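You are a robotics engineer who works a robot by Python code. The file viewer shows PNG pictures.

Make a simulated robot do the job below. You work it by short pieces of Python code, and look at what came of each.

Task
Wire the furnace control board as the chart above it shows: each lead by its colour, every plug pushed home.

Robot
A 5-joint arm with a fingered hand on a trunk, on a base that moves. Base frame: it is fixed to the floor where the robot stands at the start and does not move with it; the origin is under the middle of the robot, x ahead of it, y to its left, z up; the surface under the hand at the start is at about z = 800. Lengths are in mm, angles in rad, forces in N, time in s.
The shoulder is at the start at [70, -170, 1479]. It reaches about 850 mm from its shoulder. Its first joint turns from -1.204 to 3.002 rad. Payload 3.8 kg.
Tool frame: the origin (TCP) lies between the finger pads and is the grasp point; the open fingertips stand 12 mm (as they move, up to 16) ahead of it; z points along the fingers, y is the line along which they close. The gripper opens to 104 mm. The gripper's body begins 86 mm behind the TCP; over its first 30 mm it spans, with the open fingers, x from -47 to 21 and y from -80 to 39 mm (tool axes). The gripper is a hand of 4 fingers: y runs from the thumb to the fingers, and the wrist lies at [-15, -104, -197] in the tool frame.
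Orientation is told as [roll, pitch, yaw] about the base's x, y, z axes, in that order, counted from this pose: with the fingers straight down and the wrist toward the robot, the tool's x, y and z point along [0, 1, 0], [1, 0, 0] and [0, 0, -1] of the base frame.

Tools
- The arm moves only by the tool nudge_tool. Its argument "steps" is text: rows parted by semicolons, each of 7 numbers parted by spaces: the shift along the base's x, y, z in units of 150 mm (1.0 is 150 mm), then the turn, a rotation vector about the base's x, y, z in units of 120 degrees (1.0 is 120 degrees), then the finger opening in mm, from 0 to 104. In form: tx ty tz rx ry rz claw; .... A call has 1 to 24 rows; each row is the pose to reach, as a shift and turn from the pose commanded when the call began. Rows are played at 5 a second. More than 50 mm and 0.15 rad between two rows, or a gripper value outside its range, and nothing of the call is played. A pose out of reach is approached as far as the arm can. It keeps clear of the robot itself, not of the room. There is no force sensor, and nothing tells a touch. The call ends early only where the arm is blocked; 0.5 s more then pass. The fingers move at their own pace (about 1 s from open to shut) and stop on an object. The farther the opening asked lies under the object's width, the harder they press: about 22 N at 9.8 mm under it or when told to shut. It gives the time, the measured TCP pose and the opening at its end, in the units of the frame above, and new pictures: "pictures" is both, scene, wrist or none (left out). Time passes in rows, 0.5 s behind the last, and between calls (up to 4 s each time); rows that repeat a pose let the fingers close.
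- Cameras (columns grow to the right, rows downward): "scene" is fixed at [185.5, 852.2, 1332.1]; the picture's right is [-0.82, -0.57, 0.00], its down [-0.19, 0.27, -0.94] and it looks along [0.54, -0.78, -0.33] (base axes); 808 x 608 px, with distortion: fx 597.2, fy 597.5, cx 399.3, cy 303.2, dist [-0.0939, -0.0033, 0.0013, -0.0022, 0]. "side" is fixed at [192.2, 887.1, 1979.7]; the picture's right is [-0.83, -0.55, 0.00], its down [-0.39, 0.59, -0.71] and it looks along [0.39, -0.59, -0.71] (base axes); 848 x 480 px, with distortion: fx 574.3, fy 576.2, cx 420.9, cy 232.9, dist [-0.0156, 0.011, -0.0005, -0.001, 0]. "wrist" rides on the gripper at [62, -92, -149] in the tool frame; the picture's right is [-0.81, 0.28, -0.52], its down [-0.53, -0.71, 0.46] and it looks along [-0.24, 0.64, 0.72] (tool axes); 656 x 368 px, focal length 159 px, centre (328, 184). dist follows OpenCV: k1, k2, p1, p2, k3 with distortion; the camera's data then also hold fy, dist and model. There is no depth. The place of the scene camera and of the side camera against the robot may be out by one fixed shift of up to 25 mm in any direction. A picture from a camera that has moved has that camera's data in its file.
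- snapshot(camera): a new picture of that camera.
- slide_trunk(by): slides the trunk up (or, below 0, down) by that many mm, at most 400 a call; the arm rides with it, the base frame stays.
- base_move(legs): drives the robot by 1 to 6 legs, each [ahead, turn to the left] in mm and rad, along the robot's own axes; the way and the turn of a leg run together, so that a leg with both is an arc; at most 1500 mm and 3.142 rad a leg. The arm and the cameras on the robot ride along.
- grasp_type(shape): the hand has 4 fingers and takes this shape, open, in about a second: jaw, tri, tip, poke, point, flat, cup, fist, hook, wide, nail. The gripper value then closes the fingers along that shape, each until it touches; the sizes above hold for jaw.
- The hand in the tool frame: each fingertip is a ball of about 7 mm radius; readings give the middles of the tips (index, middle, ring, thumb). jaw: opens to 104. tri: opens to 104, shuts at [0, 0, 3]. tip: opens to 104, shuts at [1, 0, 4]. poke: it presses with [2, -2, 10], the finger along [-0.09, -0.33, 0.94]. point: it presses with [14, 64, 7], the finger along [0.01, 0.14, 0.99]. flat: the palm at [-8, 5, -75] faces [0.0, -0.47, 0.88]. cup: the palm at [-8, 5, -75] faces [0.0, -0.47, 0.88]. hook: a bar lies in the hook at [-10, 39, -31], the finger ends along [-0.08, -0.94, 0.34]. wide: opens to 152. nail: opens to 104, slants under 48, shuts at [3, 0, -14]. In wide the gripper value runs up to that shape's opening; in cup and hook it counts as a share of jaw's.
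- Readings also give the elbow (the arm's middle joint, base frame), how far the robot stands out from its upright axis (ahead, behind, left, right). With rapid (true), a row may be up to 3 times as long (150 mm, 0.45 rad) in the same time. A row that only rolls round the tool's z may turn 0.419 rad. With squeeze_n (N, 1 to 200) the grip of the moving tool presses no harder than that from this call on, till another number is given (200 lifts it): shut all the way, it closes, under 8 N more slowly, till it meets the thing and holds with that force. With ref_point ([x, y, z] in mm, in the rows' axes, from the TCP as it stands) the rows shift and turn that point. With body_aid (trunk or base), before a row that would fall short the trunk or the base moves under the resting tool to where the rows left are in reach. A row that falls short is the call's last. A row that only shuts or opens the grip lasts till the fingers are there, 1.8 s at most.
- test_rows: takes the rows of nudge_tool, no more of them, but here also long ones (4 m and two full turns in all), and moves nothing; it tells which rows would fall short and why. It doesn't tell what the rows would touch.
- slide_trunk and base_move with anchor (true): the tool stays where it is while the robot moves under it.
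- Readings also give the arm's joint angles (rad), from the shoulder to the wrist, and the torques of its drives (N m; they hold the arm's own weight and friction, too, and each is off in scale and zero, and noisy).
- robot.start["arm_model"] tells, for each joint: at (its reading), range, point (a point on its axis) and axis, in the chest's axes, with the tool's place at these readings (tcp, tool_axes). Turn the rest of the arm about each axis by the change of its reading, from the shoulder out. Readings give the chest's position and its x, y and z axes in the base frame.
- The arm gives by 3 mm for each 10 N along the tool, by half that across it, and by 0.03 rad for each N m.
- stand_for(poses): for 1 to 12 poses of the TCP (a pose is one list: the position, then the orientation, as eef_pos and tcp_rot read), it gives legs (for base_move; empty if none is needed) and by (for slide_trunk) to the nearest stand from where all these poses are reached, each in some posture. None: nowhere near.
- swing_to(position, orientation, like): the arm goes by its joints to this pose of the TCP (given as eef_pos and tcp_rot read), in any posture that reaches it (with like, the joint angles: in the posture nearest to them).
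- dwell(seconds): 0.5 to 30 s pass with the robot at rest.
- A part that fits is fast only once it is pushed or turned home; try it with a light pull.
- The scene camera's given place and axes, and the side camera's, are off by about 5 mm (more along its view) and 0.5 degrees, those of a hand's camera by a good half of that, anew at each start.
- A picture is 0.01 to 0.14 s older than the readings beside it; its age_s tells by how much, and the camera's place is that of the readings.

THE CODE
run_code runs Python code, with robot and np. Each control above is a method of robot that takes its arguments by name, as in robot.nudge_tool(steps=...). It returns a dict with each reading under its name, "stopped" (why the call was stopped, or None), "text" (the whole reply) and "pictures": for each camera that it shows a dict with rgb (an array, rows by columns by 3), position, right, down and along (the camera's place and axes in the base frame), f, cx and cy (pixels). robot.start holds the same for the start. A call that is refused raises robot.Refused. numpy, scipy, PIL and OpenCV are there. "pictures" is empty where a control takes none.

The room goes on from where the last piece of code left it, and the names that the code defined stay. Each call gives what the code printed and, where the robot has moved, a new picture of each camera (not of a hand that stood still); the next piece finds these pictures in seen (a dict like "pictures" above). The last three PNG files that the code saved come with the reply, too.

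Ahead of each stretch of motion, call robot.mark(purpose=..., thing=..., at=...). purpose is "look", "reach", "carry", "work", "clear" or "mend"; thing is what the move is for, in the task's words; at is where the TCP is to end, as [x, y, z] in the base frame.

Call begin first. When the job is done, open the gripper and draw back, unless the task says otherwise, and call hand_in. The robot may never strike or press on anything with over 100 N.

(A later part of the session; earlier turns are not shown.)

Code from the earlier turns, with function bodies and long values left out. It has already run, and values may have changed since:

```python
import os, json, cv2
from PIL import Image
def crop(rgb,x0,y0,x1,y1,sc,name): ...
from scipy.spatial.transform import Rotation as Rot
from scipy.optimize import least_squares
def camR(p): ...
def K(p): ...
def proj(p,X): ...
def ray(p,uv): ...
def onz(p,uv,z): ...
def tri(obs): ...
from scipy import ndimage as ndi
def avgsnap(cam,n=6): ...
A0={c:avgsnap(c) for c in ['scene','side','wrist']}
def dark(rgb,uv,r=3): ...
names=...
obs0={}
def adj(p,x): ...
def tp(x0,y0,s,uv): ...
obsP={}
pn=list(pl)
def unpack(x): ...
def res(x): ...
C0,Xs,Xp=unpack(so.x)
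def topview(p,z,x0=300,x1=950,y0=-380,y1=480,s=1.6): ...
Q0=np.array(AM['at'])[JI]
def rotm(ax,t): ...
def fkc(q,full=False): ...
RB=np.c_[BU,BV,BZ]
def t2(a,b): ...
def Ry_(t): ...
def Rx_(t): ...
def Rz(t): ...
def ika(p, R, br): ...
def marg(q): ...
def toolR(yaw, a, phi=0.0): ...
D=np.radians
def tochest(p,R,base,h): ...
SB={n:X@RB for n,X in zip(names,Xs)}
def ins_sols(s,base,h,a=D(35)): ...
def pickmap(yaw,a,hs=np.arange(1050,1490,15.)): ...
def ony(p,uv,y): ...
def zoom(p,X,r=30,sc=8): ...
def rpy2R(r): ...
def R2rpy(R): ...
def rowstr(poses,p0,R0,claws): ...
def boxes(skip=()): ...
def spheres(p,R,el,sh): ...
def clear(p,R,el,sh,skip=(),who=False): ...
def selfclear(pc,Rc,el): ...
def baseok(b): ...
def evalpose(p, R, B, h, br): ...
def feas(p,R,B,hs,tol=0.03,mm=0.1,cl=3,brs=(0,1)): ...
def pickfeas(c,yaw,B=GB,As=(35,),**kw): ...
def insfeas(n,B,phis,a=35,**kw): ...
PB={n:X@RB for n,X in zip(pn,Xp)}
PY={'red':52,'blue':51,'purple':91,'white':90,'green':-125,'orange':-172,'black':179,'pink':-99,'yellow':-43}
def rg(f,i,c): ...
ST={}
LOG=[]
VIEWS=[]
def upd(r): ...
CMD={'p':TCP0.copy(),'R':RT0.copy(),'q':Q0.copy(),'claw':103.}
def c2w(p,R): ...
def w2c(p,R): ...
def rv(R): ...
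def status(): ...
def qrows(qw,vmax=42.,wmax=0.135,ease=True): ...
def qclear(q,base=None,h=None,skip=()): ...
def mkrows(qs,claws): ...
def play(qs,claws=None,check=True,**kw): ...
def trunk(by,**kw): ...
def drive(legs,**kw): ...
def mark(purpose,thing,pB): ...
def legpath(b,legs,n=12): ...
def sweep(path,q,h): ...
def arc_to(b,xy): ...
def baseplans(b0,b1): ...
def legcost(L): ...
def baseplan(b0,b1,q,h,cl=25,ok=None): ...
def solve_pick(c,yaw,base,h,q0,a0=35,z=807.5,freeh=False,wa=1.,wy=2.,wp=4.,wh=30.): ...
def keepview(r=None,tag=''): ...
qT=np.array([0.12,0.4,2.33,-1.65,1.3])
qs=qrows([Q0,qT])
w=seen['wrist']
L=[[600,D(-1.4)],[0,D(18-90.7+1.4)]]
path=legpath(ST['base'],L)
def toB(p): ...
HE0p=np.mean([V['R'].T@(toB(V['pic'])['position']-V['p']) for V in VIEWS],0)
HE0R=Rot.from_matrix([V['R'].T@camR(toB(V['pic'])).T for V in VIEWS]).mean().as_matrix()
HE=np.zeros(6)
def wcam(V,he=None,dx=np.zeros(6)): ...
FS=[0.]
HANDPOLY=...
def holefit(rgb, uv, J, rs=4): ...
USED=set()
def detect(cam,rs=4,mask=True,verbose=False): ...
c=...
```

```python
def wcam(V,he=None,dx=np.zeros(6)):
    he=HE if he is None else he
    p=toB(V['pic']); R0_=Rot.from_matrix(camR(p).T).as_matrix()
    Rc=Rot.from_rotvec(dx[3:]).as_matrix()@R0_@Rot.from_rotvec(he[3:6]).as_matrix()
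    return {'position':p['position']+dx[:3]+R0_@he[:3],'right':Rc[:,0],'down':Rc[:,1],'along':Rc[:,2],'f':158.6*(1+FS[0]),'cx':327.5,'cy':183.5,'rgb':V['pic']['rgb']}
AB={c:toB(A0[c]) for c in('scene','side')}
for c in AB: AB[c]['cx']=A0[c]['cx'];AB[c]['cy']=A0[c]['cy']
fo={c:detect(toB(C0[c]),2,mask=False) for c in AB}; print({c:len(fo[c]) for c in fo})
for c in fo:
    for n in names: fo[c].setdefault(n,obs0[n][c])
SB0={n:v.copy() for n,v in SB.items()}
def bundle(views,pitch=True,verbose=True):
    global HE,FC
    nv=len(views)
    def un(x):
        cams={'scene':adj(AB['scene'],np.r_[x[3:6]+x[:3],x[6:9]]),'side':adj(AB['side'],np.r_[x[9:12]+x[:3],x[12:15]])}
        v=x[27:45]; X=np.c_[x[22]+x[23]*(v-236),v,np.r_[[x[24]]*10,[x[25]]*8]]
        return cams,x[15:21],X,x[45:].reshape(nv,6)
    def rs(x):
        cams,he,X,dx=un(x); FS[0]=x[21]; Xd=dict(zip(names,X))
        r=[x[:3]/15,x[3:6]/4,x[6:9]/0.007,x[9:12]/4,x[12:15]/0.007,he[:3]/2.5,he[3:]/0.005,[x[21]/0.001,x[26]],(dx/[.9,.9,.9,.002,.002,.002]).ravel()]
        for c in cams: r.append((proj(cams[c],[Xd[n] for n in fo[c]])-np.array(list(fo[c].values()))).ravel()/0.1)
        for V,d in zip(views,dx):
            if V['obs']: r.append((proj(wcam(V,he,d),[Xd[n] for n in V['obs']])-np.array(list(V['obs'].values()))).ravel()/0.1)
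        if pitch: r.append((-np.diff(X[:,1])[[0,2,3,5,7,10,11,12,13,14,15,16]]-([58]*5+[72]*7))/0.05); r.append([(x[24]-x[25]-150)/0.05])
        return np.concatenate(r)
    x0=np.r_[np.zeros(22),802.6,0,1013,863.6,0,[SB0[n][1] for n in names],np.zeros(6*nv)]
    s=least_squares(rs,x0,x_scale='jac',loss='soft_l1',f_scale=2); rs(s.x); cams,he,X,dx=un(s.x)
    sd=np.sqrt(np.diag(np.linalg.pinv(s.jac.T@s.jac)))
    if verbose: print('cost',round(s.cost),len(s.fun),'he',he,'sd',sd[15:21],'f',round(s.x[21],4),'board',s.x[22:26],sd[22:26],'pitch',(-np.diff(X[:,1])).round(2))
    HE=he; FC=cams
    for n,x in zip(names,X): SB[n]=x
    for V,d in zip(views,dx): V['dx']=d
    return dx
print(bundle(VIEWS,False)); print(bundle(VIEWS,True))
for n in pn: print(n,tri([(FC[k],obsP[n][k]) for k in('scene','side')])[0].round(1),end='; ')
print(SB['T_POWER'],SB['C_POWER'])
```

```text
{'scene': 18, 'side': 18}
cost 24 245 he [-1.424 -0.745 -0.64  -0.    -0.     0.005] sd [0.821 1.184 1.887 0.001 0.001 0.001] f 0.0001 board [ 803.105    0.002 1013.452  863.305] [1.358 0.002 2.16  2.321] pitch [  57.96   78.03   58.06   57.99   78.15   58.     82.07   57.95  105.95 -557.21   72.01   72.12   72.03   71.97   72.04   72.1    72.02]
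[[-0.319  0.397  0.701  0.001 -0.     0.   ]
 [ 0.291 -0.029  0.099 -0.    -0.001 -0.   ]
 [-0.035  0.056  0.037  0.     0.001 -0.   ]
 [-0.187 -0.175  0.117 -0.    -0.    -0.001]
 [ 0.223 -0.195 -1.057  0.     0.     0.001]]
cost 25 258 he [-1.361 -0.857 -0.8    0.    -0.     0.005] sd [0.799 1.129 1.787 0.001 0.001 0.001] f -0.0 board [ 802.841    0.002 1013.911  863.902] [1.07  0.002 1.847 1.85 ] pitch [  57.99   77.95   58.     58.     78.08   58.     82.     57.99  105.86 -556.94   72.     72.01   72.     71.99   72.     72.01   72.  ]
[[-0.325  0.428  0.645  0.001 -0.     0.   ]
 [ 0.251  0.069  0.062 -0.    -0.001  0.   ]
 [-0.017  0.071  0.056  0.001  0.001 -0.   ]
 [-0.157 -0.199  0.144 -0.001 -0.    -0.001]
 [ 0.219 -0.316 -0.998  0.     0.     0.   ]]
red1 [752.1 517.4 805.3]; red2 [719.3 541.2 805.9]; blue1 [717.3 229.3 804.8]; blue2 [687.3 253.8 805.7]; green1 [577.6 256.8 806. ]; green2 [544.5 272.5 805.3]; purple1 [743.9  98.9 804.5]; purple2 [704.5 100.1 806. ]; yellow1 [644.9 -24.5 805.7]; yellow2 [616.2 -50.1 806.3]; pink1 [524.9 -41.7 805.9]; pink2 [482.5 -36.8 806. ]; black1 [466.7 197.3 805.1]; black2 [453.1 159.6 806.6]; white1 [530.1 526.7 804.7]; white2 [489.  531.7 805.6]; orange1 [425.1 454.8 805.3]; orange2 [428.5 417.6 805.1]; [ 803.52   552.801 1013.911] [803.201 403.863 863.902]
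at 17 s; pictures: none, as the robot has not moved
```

```python
from scipy.optimize import minimize
PD={'L':27.,'r':7.,'rp':2.7,'Lp':6.,'rt':1.8,'Lt':9.5,'rb':4.,'Lb':9.}
def outline(cam,F,d,parts=('body','pin','boot'),smin=-99):
    # F: centre of the body's front face, d: axis. returns points, outward points (3D) on the silhouette
    e=cam['position']-F; al=e@d; e1=e-al*d; e1/=np.linalg.norm(e1); e2=np.cross(d,e1); P_=[];N=[]
    def side(s0,s1,r,n):
        for sg in(1,-1):
            for s in np.linspace(s0,s1,n):
                if s>=smin: P_.append(F+s*d+sg*r*e2);N.append(sg*e2)
    def arc(s,r,sg,nd,skip=0):
        for t in np.linspace(-1.25,1.25,9):
            if abs(r*np.sin(t))>=skip: P_.append(F+s*d+r*(sg*np.cos(t)*e1+np.sin(t)*e2));N.append(nd*d*np.cos(t)+np.sin(t)*e2*0.5)
    if 'body' in parts:
        side(-PD['L']+1,-1,PD['r'],13)
        arc(0,PD['r'],1 if al<0 else -1,1,0 if al<0 else 3)
        if al>0: arc(0,PD['r'],1,1)
        if smin<-30: arc(-PD['L'],PD['r'],1 if al+PD['L']>0 else -1,-1,4.2)
    if 'pin' in parts:
        s0=max(0.8,-al/np.linalg.norm(e-al*d)*6.5+0.5) if al<0 else 0.8
        if s0<PD['Lp']: side(s0,PD['Lp'],PD['rp'],4)
        if s0<PD['Lt']-1: side(max(s0,PD['Lp']+1),PD['Lt']-0.5,PD['rt'],2)
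    if 'boot' in parts and smin<-30: side(-PD['L']-PD['Lb']+1,-PD['L']-3,PD['rb'],3)
    P_=np.array(P_);N=np.array(N); uv=proj(cam,P_); n=proj(cam,P_+0.1*N)-uv
    return uv,n/np.linalg.norm(n,axis=1,keepdims=True)
def samp(cam,uv):
    if '_sp' not in cam: cam['_sp']=[ndi.spline_filter(cam['rgb'][...,k].astype(float),3) for k in range(3)]
    return np.stack([ndi.map_coordinates(c,[uv[:,1],uv[:,0]],order=3,prefilter=False,mode='nearest') for c in cam['_sp']],-1)
def escore(cam,F,d,w=0.8,**kw):
    uv,n=outline(cam,F,d,**kw); df=samp(cam,uv+w*n)-samp(cam,uv-w*n); m=df.mean(1,keepdims=True)
    e=np.sqrt(((df-m)**2).sum(1)*2.5+m[:,0]**2)
    if 'dist' not in cam and cam.get('maskhand'): e=e*np.array([cv2.pointPolygonTest(HANDPOLY,(float(a),float(b)),False)<0 for a,b in uv])
    return e.mean()
def dirv(yaw,el=0.): return np.array([np.cos(yaw)*np.cos(el),np.sin(yaw)*np.cos(el),np.sin(el)])
def fit_lying(cams,c,yaw,z=806.,freez=False):
    def g(x): d=dirv(yaw+x[2]/15,x[4]/15 if freez else 0); return np.array([c[0]+x[0],c[1]+x[1],z+(x[3] if freez else 0)])+d*PD['L']/2,d
    x=np.zeros(5 if freez else 3)
    for w in(2.,0.9):
        x=minimize(lambda x:-sum(escore(cm,*g(x),w=w) for cm in cams),x,method='Nelder-Mead',options={'initial_simplex':np.vstack([x,x+np.eye(len(x))*w]),'xatol':.03,'fatol':.02}).x
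    F,d=g(x); return F,d
def overlay(cam,items,X=None,r=22,size=480,pts=(),**kw):
    u,v=np.round(proj(cam,items[0][0]-items[0][1]*10 if X is None else X)[0]).astype(int); sc=size/(2*r)
    im=np.array(Image.fromarray(cam['rgb']).crop((u-r,v-r,u+r,v+r)).resize((size,size),Image.BICUBIC))
    T=lambda a:tuple(np.round((a-[u-r,v-r]+.5)*sc).astype(int).tolist())
    for F,d in items:
        for a in outline(cam,F,d,**kw)[0]: cv2.circle(im,T(a),1,(0,255,255),-1)
        cv2.drawMarker(im,T(proj(cam,F+d*PD['Lt'])[0]),(255,255,0),cv2.MARKER_CROSS,7,1)
    for X in pts: cv2.drawMarker(im,T(proj(cam,X)[0]),(255,0,255),cv2.MARKER_CROSS,9,1)
    return im
def fixed(c,n=3):
    p=dict(FC[c]); p.pop('_sp',None); p['rgb']=avgsnap(c,n)['rgb']; return p
def save(rows,name='a.png'): Image.fromarray(np.vstack([np.hstack(r) for r in rows])).save(name)
cw=wcam(VIEWS[-1],dx=VIEWS[-1]['dx']); cams=[fixed('scene'),fixed('side'),cw]; rows=[]; LY={}
for n in['red1','red2','white1']:
    F,d=fit_lying(cams,PB[n],D(PY[n[:-1]]),freez=True); print(n,(F-d*13.5).round(1),np.degrees([np.arctan2(d[1],d[0]),np.arcsin(d[2])])); LY[n]=(F,d)
    rows.append([overlay(c,[(F,d)],r=18,size=432) for c in cams])
save(rows)
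```

```text
red1 [752.  517.4 804.8] [ 29.232 -23.996]
red2 [719.6 540.7 805.4] [ 45.466 -13.95 ]
white1 [530.  527.6 805.3] [82.881 -4.135]
at 17 s; pictures: a.png
```

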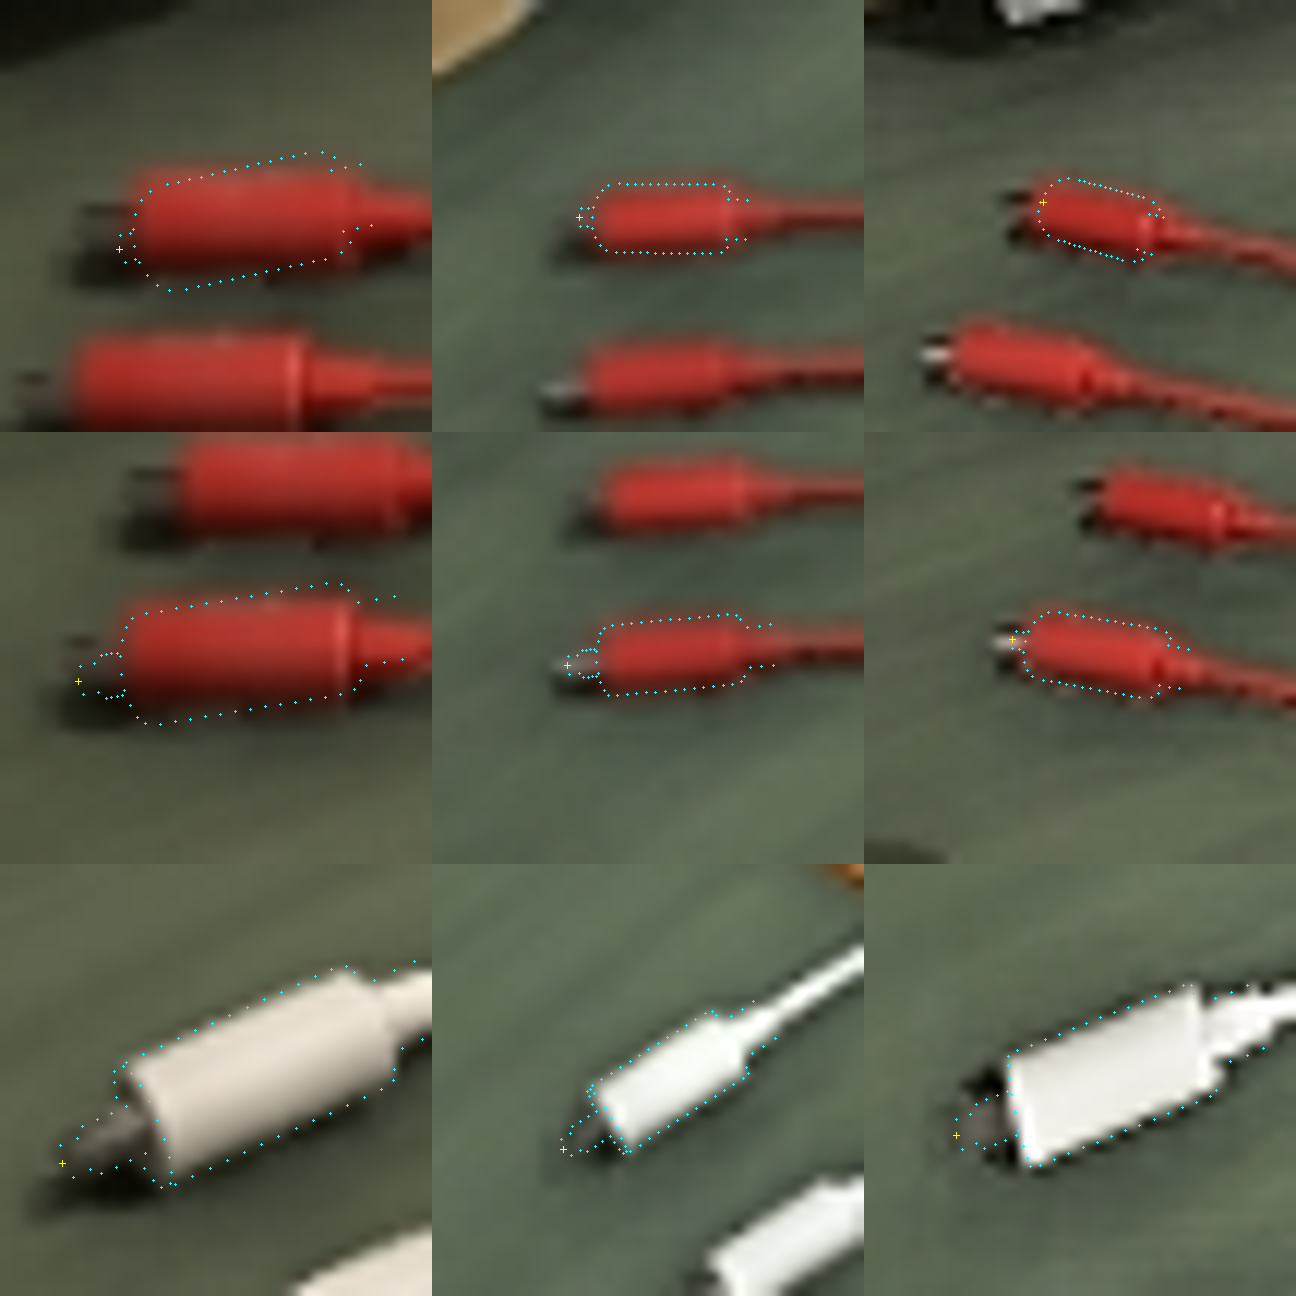

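```python
c0=[dict(FC['scene']),dict(FC['side']),wcam(VIEWS[0],dx=VIEWS[0]['dx'])]
out=[]
for n in['green1','green2','pink1','pink2','yellow1','blue1','purple2','white1','orange1']:
    cm=c0[:2]+[cw] if n in('orange1',) else (c0+[cw] if n=='white1' else c0)
    def g(x):
        PD['r']=6.5+x[4];PD['L']=27+x[5]; d=dirv(D(PY[n[:-1]])+x[2]/15); return np.array([PB[n][0]+x[0],PB[n][1]+x[1],806+x[3]])+d*PD['L']/2,d
    x=np.zeros(6)
    for w in(1.5,0.7,0.7):
        x=minimize(lambda x:-sum(escore(c,*g(x),w=w,parts=('body',)) for c in cm),x,method='Nelder-Mead',options={'initial_simplex':np.vstack([x,x+np.eye(6)*0.6]),'xatol':.03,'fatol':.02}).x
    print(n,x.round(2),round(PY[n[:-1]]+np.degrees(x[2]/15),1)); out.append(x)
print(np.median(out,0))
crop(cw['rgb'],290,280,430,368,9,'a.png')
```

```text
green1 [ 0.04  0.86  2.44  1.1  -1.27 -2.21] -115.7
green2 [-1.03  0.87  1.91  1.74 -1.57 -2.09] -117.7
pink1 [-0.66 -4.4  -0.76 -0.38  0.01 -9.59] -101.9
pink2 [-0.6   0.5  -1.04 -0.41  0.09 -2.13] -103.0
yellow1 [  5.21  -6.67  -1.01   0.19  -0.46 -19.52] -46.9
blue1 [ 0.64  0.71 -0.51  1.4  -1.45 -3.42] 49.1
purple2 [ 0.35  1.18  0.09  1.87 -2.07 -3.37] 91.3
white1 [ 1.05  1.9  -1.45 -0.05 -0.22  0.45] 84.5
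orange1 [-1.5   1.49 -0.83 -0.52 -0.19 -0.21] -175.2
[ 0.038  0.856 -0.76   0.19  -0.457 -2.207]
at 17 s; pictures: a.png
```

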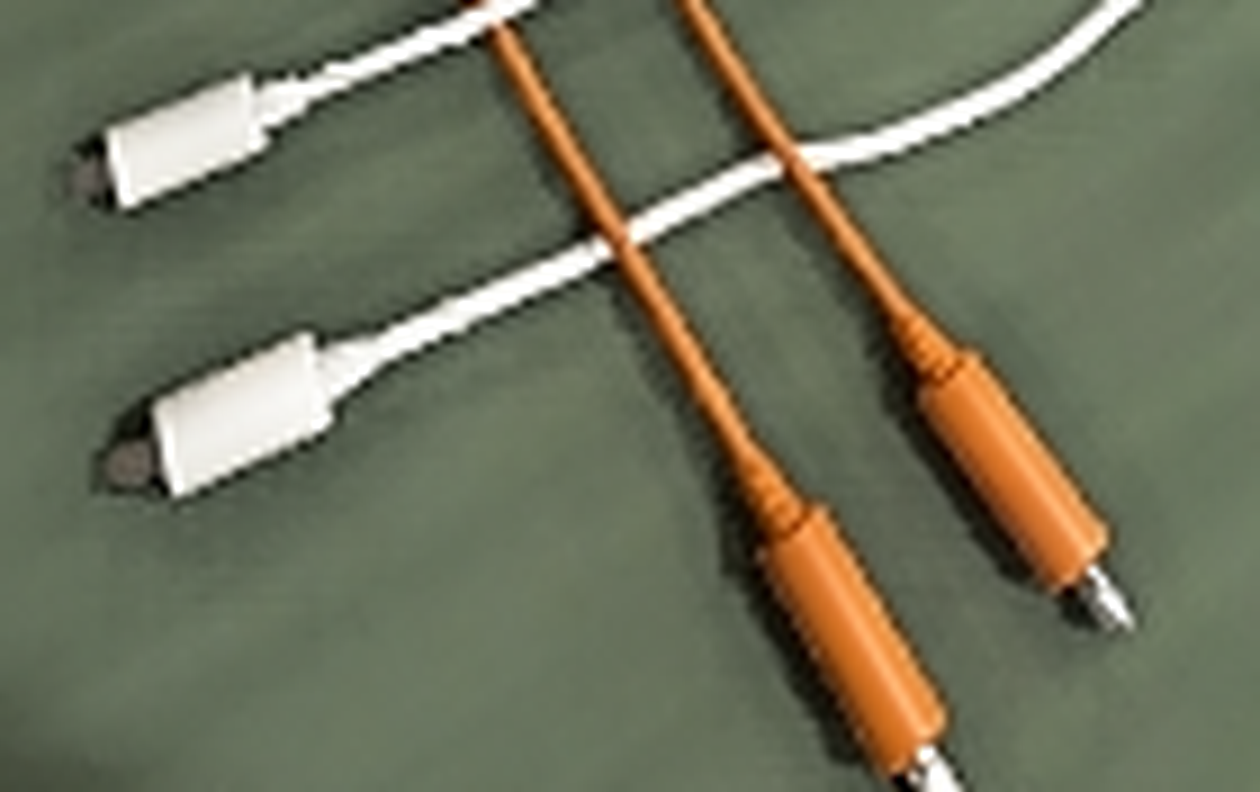

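```python
PD.update(L=27.,r=6.3,Lp=7.,Lt=10.)
def hullsd(cam,F,d,s0,s1,r,px,r1=None):
    e1=np.cross(d,[0.1,0.2,1.]);e1/=np.linalg.norm(e1);e2=np.cross(d,e1);t=np.linspace(0,2*np.pi,20,endpoint=False)[:,None]; c=np.cos(t)*e1+np.sin(t)*e2
    uv=proj(cam,np.r_[F+s0*d+r*c,F+s1*d+(r if r1 is None else r1)*c]); h=uv[cv2.convexHull(uv.astype(np.float32),returnPoints=False).ravel()]
    e=np.roll(h,-1,0)-h; ln=np.linalg.norm(e,axis=1); k=ln>1e-4; n=np.c_[e[:,1],-e[:,0]][k]/ln[k,None]; h=h[k]
    n*=np.sign(((h-h.mean(0))*n).sum(1))[:,None]
    return (px@n.T-(h*n).sum(1)).max(1)
def sig(x): return 1/(1+np.exp(np.clip(-x,-30,30)))
class Fit:
    # step-edge fit of the plug body in one picture; local colours on both sides of the outline are solved for
    def __init__(s,cam,F,d,srange=(-99,99),band=2.6,pin=False,excl=None):
        s.cam=cam; s.pin=pin; u,v=np.round(proj(cam,F-d*12)[0]).astype(int); H,W=cam['rgb'].shape[:2]
        yy,xx=np.mgrid[max(v-45,0):min(v+46,H),max(u-45,0):min(u+46,W)]; px=np.c_[xx.ravel(),yy.ravel()].astype(float)
        a,b=proj(cam,[F,F-d*PD['L']]); ax=(a-b)/np.linalg.norm(a-b); nn=np.array([-ax[1],ax[0]]); S=(px-a)@ax/np.linalg.norm(a-b)*PD['L']; T=(px-a)@nn
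        sd=hullsd(cam,F,d,-PD['L'],0,PD['r'],px); k=(abs(sd)<band)&(S>srange[0])&(S<srange[1])
        k&=(hullsd(cam,F,d,-PD['L']-25,-PD['L']-2,PD['rb'],px)>0.8)|(S>-PD['L']*0.6)
        if excl is not None: k&=~excl(px)
        s.px=px[k]; s.I=cam['rgb'][s.px[:,1].astype(int),s.px[:,0].astype(int)].astype(float); S=S[k];T=T[k]; s.sd0=sd[k]
        hw=-sd.min(); g=np.where(abs(T)>hw+sd[k]-0.3,np.where(T>0,0,1),np.where(S>-PD['L']/2,2,3))
        g=np.where((g==2)&(abs(T)<hw*0.55),4,g); g=np.where((g==2)&(T<0),5,g)
        s.G=[np.where(g==i)[0] for i in range(6)]; s.G=[i for i in s.G if len(i)>=5]; s.S=S; s.bl=0.42 if 'dist' in cam else 0.3
    def res(s,F,d):
        sd=hullsd(s.cam,F,d,-PD['L'],0,PD['r'],s.px); al=sig(-sd/s.bl); out=[]
        for i in s.G:
            a=al[i]; A=np.c_[a,1-a,a*s.sd0[i]*0.3,a*(s.S[i]-s.S[i].mean())*0.05,(1-a)*(s.S[i]-s.S[i].mean())*0.05]
            k=np.linalg.solve(A.T@A+np.diag([1e-3,1e-3,.15,.05,.05]),A.T@s.I[i]); e=A@k-s.I[i]; m=e.mean(1,keepdims=True)
            out.append(((e-m)*1.5+m*0.7).ravel())
        return np.concatenate(out)/8 if out else np.zeros(0)
def fit_lying(cams,c,yaw,z=805.5,free=False,it=3):
    def g(x):
        d=dirv(yaw+x[2]/15,x[4]/15 if free else 0); return np.array([c[0]+x[0],c[1]+x[1],z+(x[3] if free else 0)])+d*PD['L']/2,d
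    x=np.zeros(5 if free else 3)
    for i in range(it):
        fs=[Fit(cm,*g(x)) for cm in cams]
        x=least_squares(lambda x:np.r_[np.concatenate([f.res(*g(x)) for f in fs]),x*0.15],x+1e-3,loss='soft_l1',diff_step=None,max_nfev=25).x
    return g(x)
for n in['red1','red2']:
    F,d=fit_lying(cams,PB[n],D(52)); LY[n]=(F,d); print(n,(F-d*13.5).round(1),np.degrees(np.arctan2(d[1],d[0])))
save([[overlay(c,[LY['red1'],LY['red2']],r=18,size=432) for c in cams]])
F,d=LY['red1']; yw=np.arctan2(d[1],d[0]); G=F-15*d
qg,h,e,er=solve_pick(G,yw,ST['base'],ST['h'],[0.46,0.27,1.17,-.8,1.17],z=807); print(qg,e,er,qclear(qg))
qp,h,e,er=solve_pick(G,yw,ST['base'],ST['h'],qg,z=850); print(qp,e,er,qclear(qp))
qm,h,e,er=solve_pick(G-d*40,yw,ST['base'],ST['h'],qg,z=900); print(qm,e,er,qclear(qm))
qs=qrows([CMD['q'],qm,qp]); print(len(qs),min(qclear(q)[0] for q in qs))
if min(qclear(q)[0][0] for q in qs)>10:
    mark('reach','red lead plug',G); play(qs,26); keepview(tag='pre red1'); print(ST['tips'])
```

```text
red1 [751.2 517.9 805.5] 52.02221092996675
red2 [719.9 540.4 805.5] 53.35766934918669
[ 0.465  0.226  1.161 -0.79   1.142] [35.7  0.4  0.1] 0.0 ((13.8, 5, 'table'), 153)
[ 0.476  0.238  1.3   -0.951  1.139] [34.8 -0.1 -0. ] 0.0 ((23.3, 2, 'ctrl'), 155)
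[ 0.452  0.304  1.537 -1.23   1.137] [30.  -2.2 -0.5] 0.0 ((53.5, 1, 'ctrl'), 162)
8 (23.3, 2, 'ctrl')
t 19.5 stop None | tcp [744.3 514.9 851.3] meas-cmd [-4.4 -0.6 -0.9] [ 0.    -0.001  0.002] open 27.3 | base [  4.3 596.4  16.2] h 1253.8 | q [ 0.463  0.239  1.323 -0.962  1.14 ] dq [-0.013  0.001  0.023 -0.011  0.001]
[[  0.6  21.8   4.4]
 [ -8.8  -3.9 -46.4]
 [-24.9  -6.7 -56.1]
 [  0.  -19.8   3.1]]
at 19 s; pictures: scene, wrist, side, a.png
```

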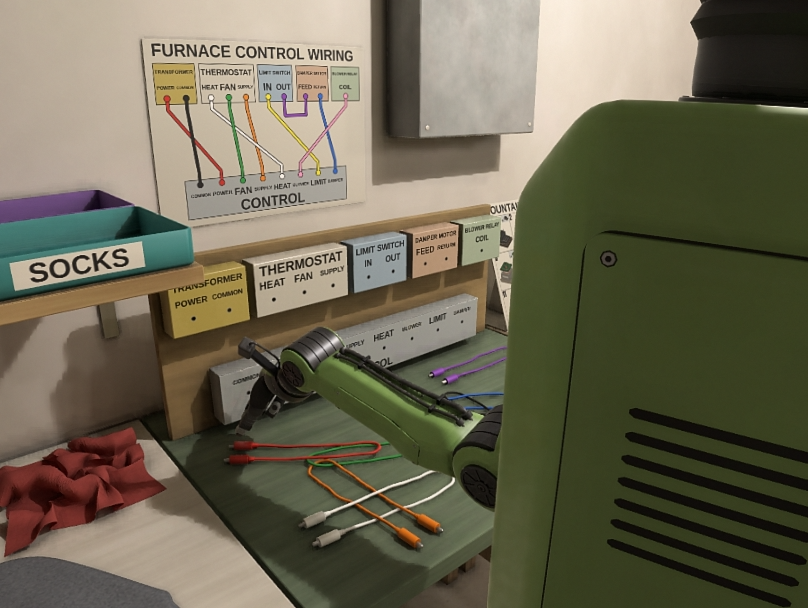

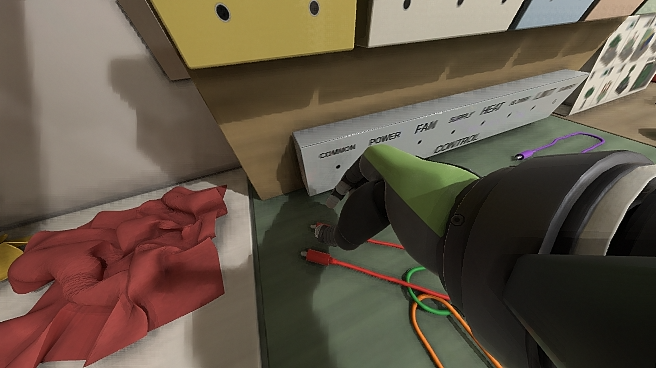

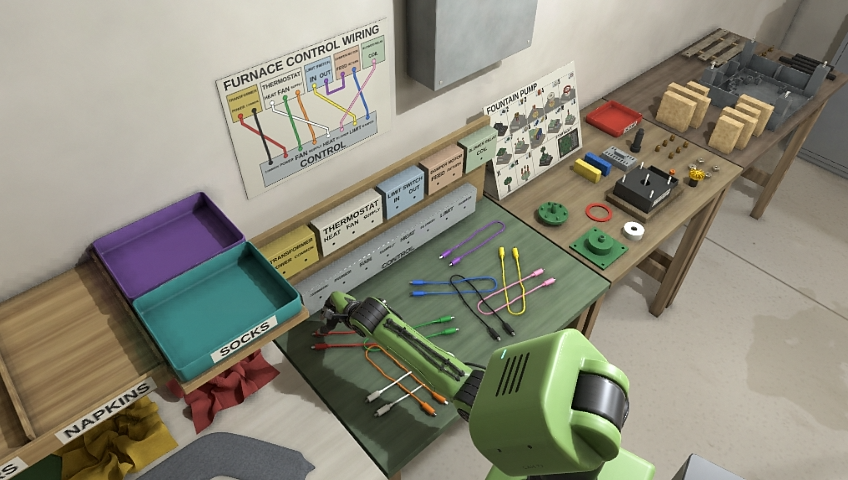

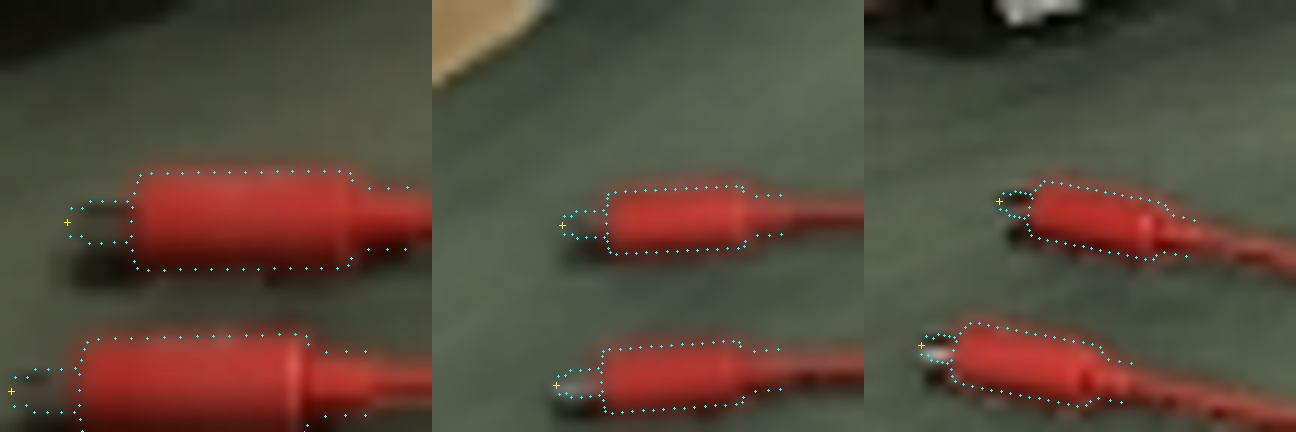

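```python
def settle(t=0.5):
    r=robot.dwell(seconds=t); upd(r); status(); return r
print(VIEWS[-1]['pic']['position'],seen['wrist']['position'])
settle(); V=keepview(tag='pre red1 b'); print(V['pic']['position']); VIEWS.pop(-2)
pm,Rm=c2w(*fkc(ST['q'])); print('fk(q meas)',pm,rv(ST['R']@Rm.T))
V['obs']=detect(wcam(V),4,verbose=True)
print(bundle(VIEWS))
```

```text
[ 767.4  360.9 1009.2] [ 767.4  360.9 1009.2]
t 20.0 stop None | tcp [744.2 514.3 851.5] meas-cmd [-4.5 -1.2 -0.7] [ 0.    -0.001  0.002] open 27.3 | base [  4.2 596.3  16.2] h 1253.8 | q [ 0.461  0.239  1.325 -0.96   1.14 ] dq [-0.015  0.001  0.025 -0.009  0.001]
[ 767.   360.6 1009.4]
fk(q meas) [744.267 515.581 852.651] [ 0.002  0.001 -0.   ]
C_COMMON [ 0.46 -0.11] [  1.07   0.06   3.04 136.41]
C_FAN [ 0.01 -0.12] [  1.05   0.07   2.98 155.72]
C_SUPPLY [-0.24 -0.01] [  1.02   0.07   2.96 157.81]
C_HEAT [-0.39  0.07] [  0.93   0.08   2.91 158.77]
C_BLOWER [-0.32 -0.08] [  0.88   0.08   3.01 162.42]
C_LIMIT [-0.63  0.12] [  0.83   0.09   3.06 166.32]
C_DAMPER [-1.53  1.2 ] [  0.45   0.13   3.23 165.31]
cost 55 278 he [-1.426 -0.516 -0.444  0.     0.     0.005] sd [0.777 1.095 1.762 0.001 0.001 0.001] f -0.0 board [ 802.893    0.002 1013.457  863.448] [1.037 0.001 1.802 1.804] pitch [  57.99   77.94   58.     57.99   78.07   58.     82.01   57.99  105.89 -556.92   72.     72.     72.     72.     72.01   72.     71.99]
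[[-0.401  0.392  0.655  0.001 -0.     0.   ]
 [ 0.182 -0.162  0.188 -0.    -0.001  0.   ]
 [-0.08  -0.205  0.107  0.001  0.001  0.   ]
 [-0.097 -0.211  0.063 -0.001  0.    -0.001]
 [ 0.289 -0.618 -0.965  0.001  0.     0.001]
 [ 0.073  0.926 -0.125 -0.002  0.    -0.002]]
at 20 s; pictures: scene, wrist, side
```

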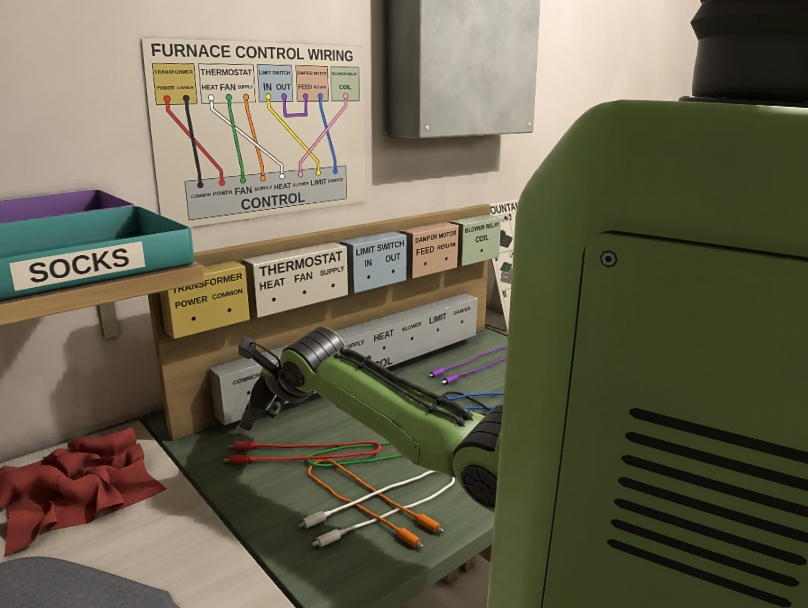

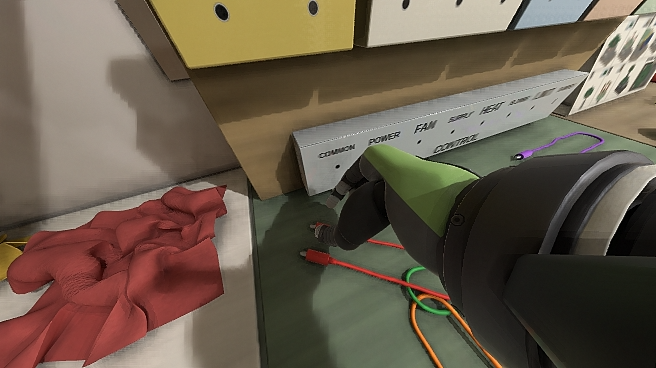

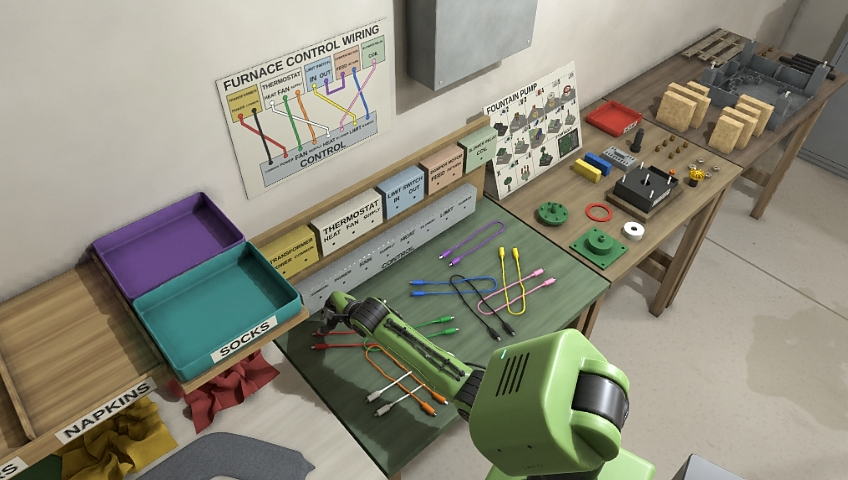

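```python
def cmdpos():
    acc=[]; tips=None
    for k in range(4):
        dl=np.array([1,1,1.])*(k-1.5)*0.25
        t=robot.test_rows(steps=' '.join('%.6f'%x for x in dl/150)+' 0 0 0 %.1f'%CMD['claw'])
        T=np.array(t['fingertips at the last pose, as now bent (base frame)'])-dl; acc.append(T)
    T=np.mean(acc,0)@RB
    return (T-ST['tips']@c2w(CMD['p'],CMD['R'])[1].T).mean(0)
print(cmdpos(),c2w(CMD['p'],CMD['R'])[0],ST['p'])
for l in LOG: print(l['clock'],l['joint angles'],l['joint torques'],l['robot x, y, heading'],l['chest position'],l['trunk travel left (down, up)'])
```

```text
[746.317 514.597 851.609] [748.684 515.472 852.177] [744.169 514.302 851.5  ]
0.9 [-0.925, 2.407, 0.0, 2.004, 0.0, -0.433, 2.407] [10.12, 6.76, -0.28, -0.98, -0.03, -0.41, 0.04] [-1.7, -2.4, -0.003] [0.4, -0.7, 1480.0] [-931.0, 9.0]
4.4 [0.117, 0.401, 0.0, 2.334, 0.0, -1.649, 1.299] [5.92, 5.36, -0.1, 3.2, -0.05, 0.91, 0.05] [-1.7, -2.4, -0.003] [0.3, -0.9, 1480.0] [-931.0, 9.0]
7.5 [0.119, 0.401, 0.0, 2.335, 0.0, -1.651, 1.299] [5.99, 6.14, -0.43, 3.29, -0.04, 0.93, 0.07] [-1.7, -2.4, -0.003] [0.1, -0.5, 1253.0] [-706.0, 234.0]
11.1 [0.119, 0.401, 0.0, 2.334, 0.0, -1.649, 1.299] [5.65, 6.24, -0.3, 3.75, 0.01, 0.91, 0.03] [-1.4, -1.0, 1.325] [0.3, -0.3, 1252.9] [-706.0, 234.0]
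17.5 [0.115, 0.401, 0.0, 2.334, 0.0, -1.648, 1.3] [6.53, 5.59, -0.16, 3.82, -0.02, 0.74, 0.01] [157.9, 578.7, 0.021] [156.2, 575.4, 1253.8] [-706.0, 234.0]
19.5 [0.463, 0.239, 0.0, 1.323, 0.0, -0.962, 1.14] [10.62, 5.31, -0.19, 5.07, -0.02, 0.98, 0.06] [157.9, 578.7, 0.021] [156.4, 575.5, 1253.8] [-706.0, 234.0]
20.0 [0.461, 0.239, 0.0, 1.325, 0.0, -0.96, 1.14] [10.56, 4.94, -0.25, 4.98, -0.03, 0.88, 0.01] [157.9, 578.7, 0.021] [156.3, 575.5, 1253.8] [-706.0, 234.0]
at 20 s; pictures: scene, wrist, side
```

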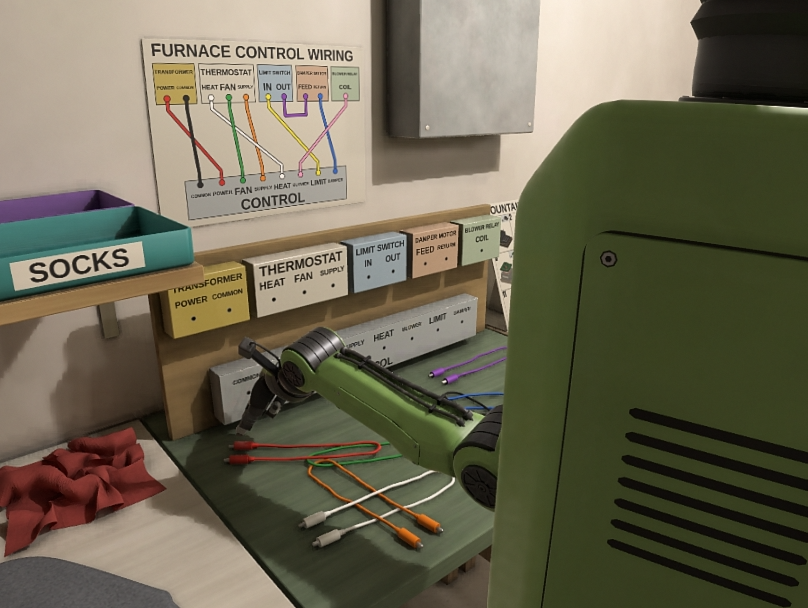

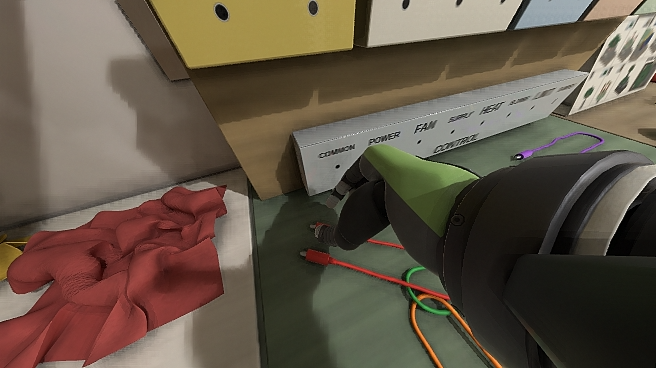

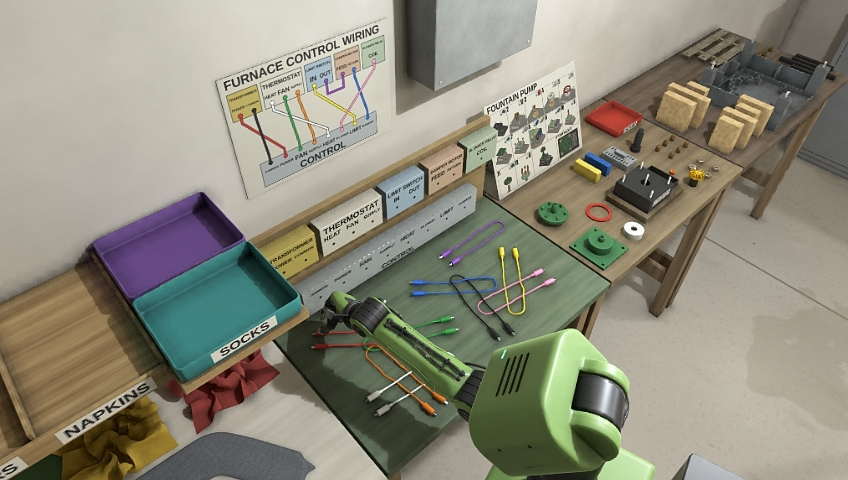

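```python
for V in VIEWS:
    p=toB(V['pic']); print(V['tag'],(V['R'].T@(p['position']-V['p'])).round(1), rv(V['R'].T@Rot.from_matrix(camR(p).T).as_matrix()@HE0R.T))
HE0p=np.array([62.2,-92.2,-149.])
def toolpose(V,dx=None):
    dx=V.get('dx',np.zeros(6)) if dx is None else dx
    p=toB(V['pic']); R=Rot.from_rotvec(dx[3:]).as_matrix()@Rot.from_matrix(camR(p).T).as_matrix()@HE0R.T
    return p['position']+dx[:3]-R@HE0p,R
def balls(cam,cs_,X,r=22,size=528,rad=7.,items=()):
    im=overlay(cam,list(items),X=X,r=r,size=size); u,v=np.round(proj(cam,X)[0]).astype(int); sc=size/(2*r)
    for c in cs_:
        e=c-cam['position'];e/=np.linalg.norm(e);e1=np.cross(e,[0,0,1.]);e1/=np.linalg.norm(e1);e2=np.cross(e,e1);t=np.linspace(0,6.28,24)[:,None]
        for a in proj(cam,c+rad*(np.cos(t)*e1+np.sin(t)*e2)): cv2.circle(im,tuple(np.round((a-[u-r,v-r]+.5)*sc).astype(int).tolist()),1,(255,255,0),-1)
    return im
V=VIEWS[-1]; p,R=toolpose(V); print(p,ST['p']); T=p+V['tips'][[0,3]]@R.T; cw=wcam(V,dx=V['dx']); fs=[fixed('scene'),fixed('side')]
F,d=fit_lying(fs+[cw],LY['red2'][0]-LY['red2'][1]*13.5,D(53),free=True); print(F-d*13.5,d)
save([[balls(cw,T,T.mean(0)-[0,0,15],r=40,size=800,items=[LY['red1'],LY['red2']]),balls(fs[0],T,T.mean(0),r=25,size=800)]])
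V=VIEWS[3]; p,R=toolpose(V); T=p+V['tips'][[0,3]]@R.T
print(sorted(os.listdir('pics'))[-3:],len(os.listdir('pics')))
```

```text
start [  61.8  -93.9 -148.5] [-0.    -0.001 -0.001]
tuck [  62.3  -93.4 -150.7] [ 0.001 -0.001  0.003]
tuck low [  62.7  -93.  -148.7] [-0.    -0.     0.001]
turned [  63.   -93.2 -148. ] [-0.     0.    -0.002]
red stand [  61.   -93.6 -150.5] [ 0.001  0.002 -0.001]
pre red1 b [  62.3  -93.  -149.2] [-0.    -0.003  0.   ]
[743.181 514.847 851.528] [744.169 514.302 851.5  ]
[719.964 540.175 805.332] [ 0.614  0.789 -0.034]
['085_side.png', '086_side.json', '086_side.png'] 174
at 20 s; pictures: a.png
```

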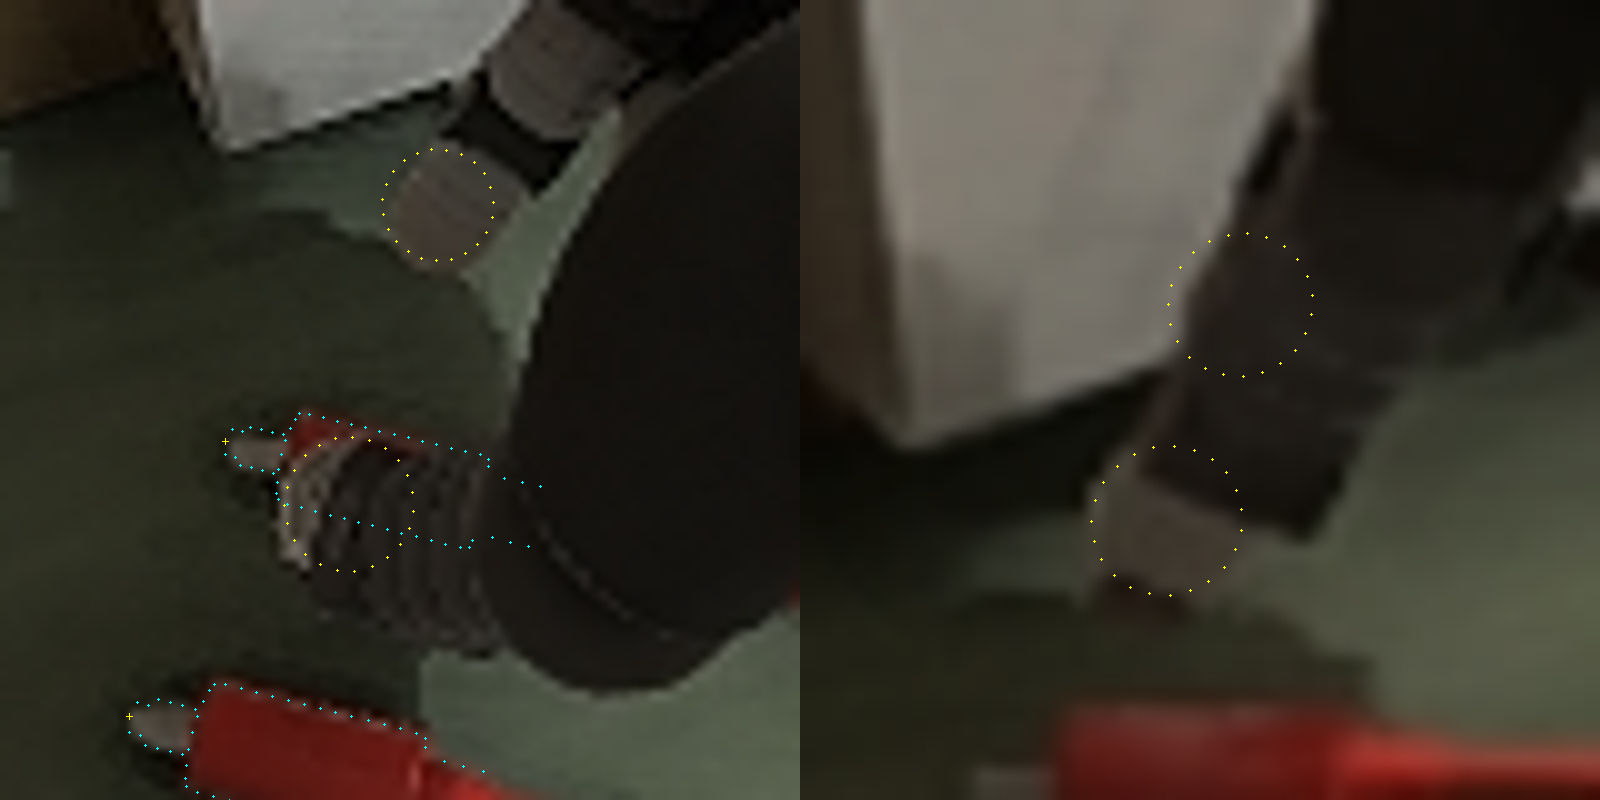

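```python
OFF=np.zeros(3)
def pnp(V,rs=3):
    def fit():
        if not V['obs']: return np.zeros(6)
        X=[SB[n] for n in V['obs']]; U=np.array(list(V['obs'].values()))
        return least_squares(lambda d:np.r_[(proj(wcam(V,dx=d),X)-U).ravel()/0.12,d/[.9,.9,.9,.002,.002,.002]],np.zeros(6),x_scale=[1,1,1,.002,.002,.002],loss='soft_l1',f_scale=1.5).x
    V['obs']=detect(wcam(V),rs); V['dx']=fit(); c=wcam(V,dx=V['dx'])
    V['obs']={n:u for n,u in V['obs'].items() if np.linalg.norm(proj(c,SB[n])[0]-u)<0.6}; V['dx']=fit(); c=wcam(V,dx=V['dx'])
    V['rms']=np.sqrt(np.mean([np.sum((proj(c,SB[n])[0]-u)**2) for n,u in V['obs'].items()])) if V['obs'] else 0
    return c
def look(tag=''):
    V=keepview(tag=tag); c=pnp(V); V['tp'],V['tR']=toolpose(V); V['cam']=c
    print('view',len(V['obs']),'holes rms %.2f'%V['rms'],'dx',V['dx'].round(3),'tcp',V['tp'].round(1),'vs reading',(V['tp']-ST['p']).round(1)); return V
def sync(V=None,q=True):
    global OFF
    if q: CMD['q']=ST['q'].copy(); CMD['p'],CMD['R']=fkc(CMD['q'])
    OFF=(ST['p'] if V is None else V['tp'])-c2w(CMD['p'],CMD['R'])[0]
V=look('pre red1 c'); VIEWS.pop(-2); sync(V); print(OFF)
F,d=LY['red1']; G=F-15*d
def pickq(G,yw,z,q0,**kw):
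    q,h,e,er=solve_pick(G-OFF,yw,ST['base'],ST['h'],q0,z=z-OFF[2],**kw); return q,e,er
qq=[pickq(G,yw,z,CMD['q']) for z in(835,820,811,807)]; print(qq[-1])
play([q[0] for q in qq]); V=look('at red1'); print(LOG[-1]['joint torques'])
p,R=V['tp'],V['tR']; T=p+V['tips'][[0,3]]@R.T; print(T,G); fs=[fixed('scene'),fixed('side')]
save([[balls(V['cam'],T,T.mean(0),r=30,size=720,items=[LY['red1'],LY['red2']]),balls(fs[0],T,T.mean(0),r=20,size=720,items=[LY['red1']])]])
```

```text
view 6 holes rms 0.10 dx [-0.407  0.711  0.43   0.    -0.    -0.001] tcp [742.7 515.  852. ] vs reading [-1.4  0.7  0.5]
[-1.521 -0.585 -0.611]
(array([ 0.47 ,  0.227,  1.156, -0.79 ,  1.142]), array([35.7,  0.4,  0.1]), 0.0)
t 21.0 stop None | tcp [752.5 514.1 812.2] meas-cmd [ 3.6 -1.5  2.7] [-0.001 -0.002 -0.004] open 27.0 | base [  2.7 597.   16.2] h 1253.0 | q [ 0.482  0.229  1.141 -0.784  1.14 ] dq [ 0.012  0.002 -0.015  0.006 -0.002]
view 7 holes rms 0.11 dx [-0.074 -1.696  0.29   0.002 -0.     0.001] tcp [751.4 514.6 812.3] vs reading [-1.1  0.4  0.1]
[9.51, 4.91, -0.38, 3.57, -0.04, 0.37, -0.03]
[[769.034 504.622 808.298]
 [736.391 528.778 810.041]] [750.323 516.684 805.5  ]
at 21 s; pictures: scene, wrist, side, a.png
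```

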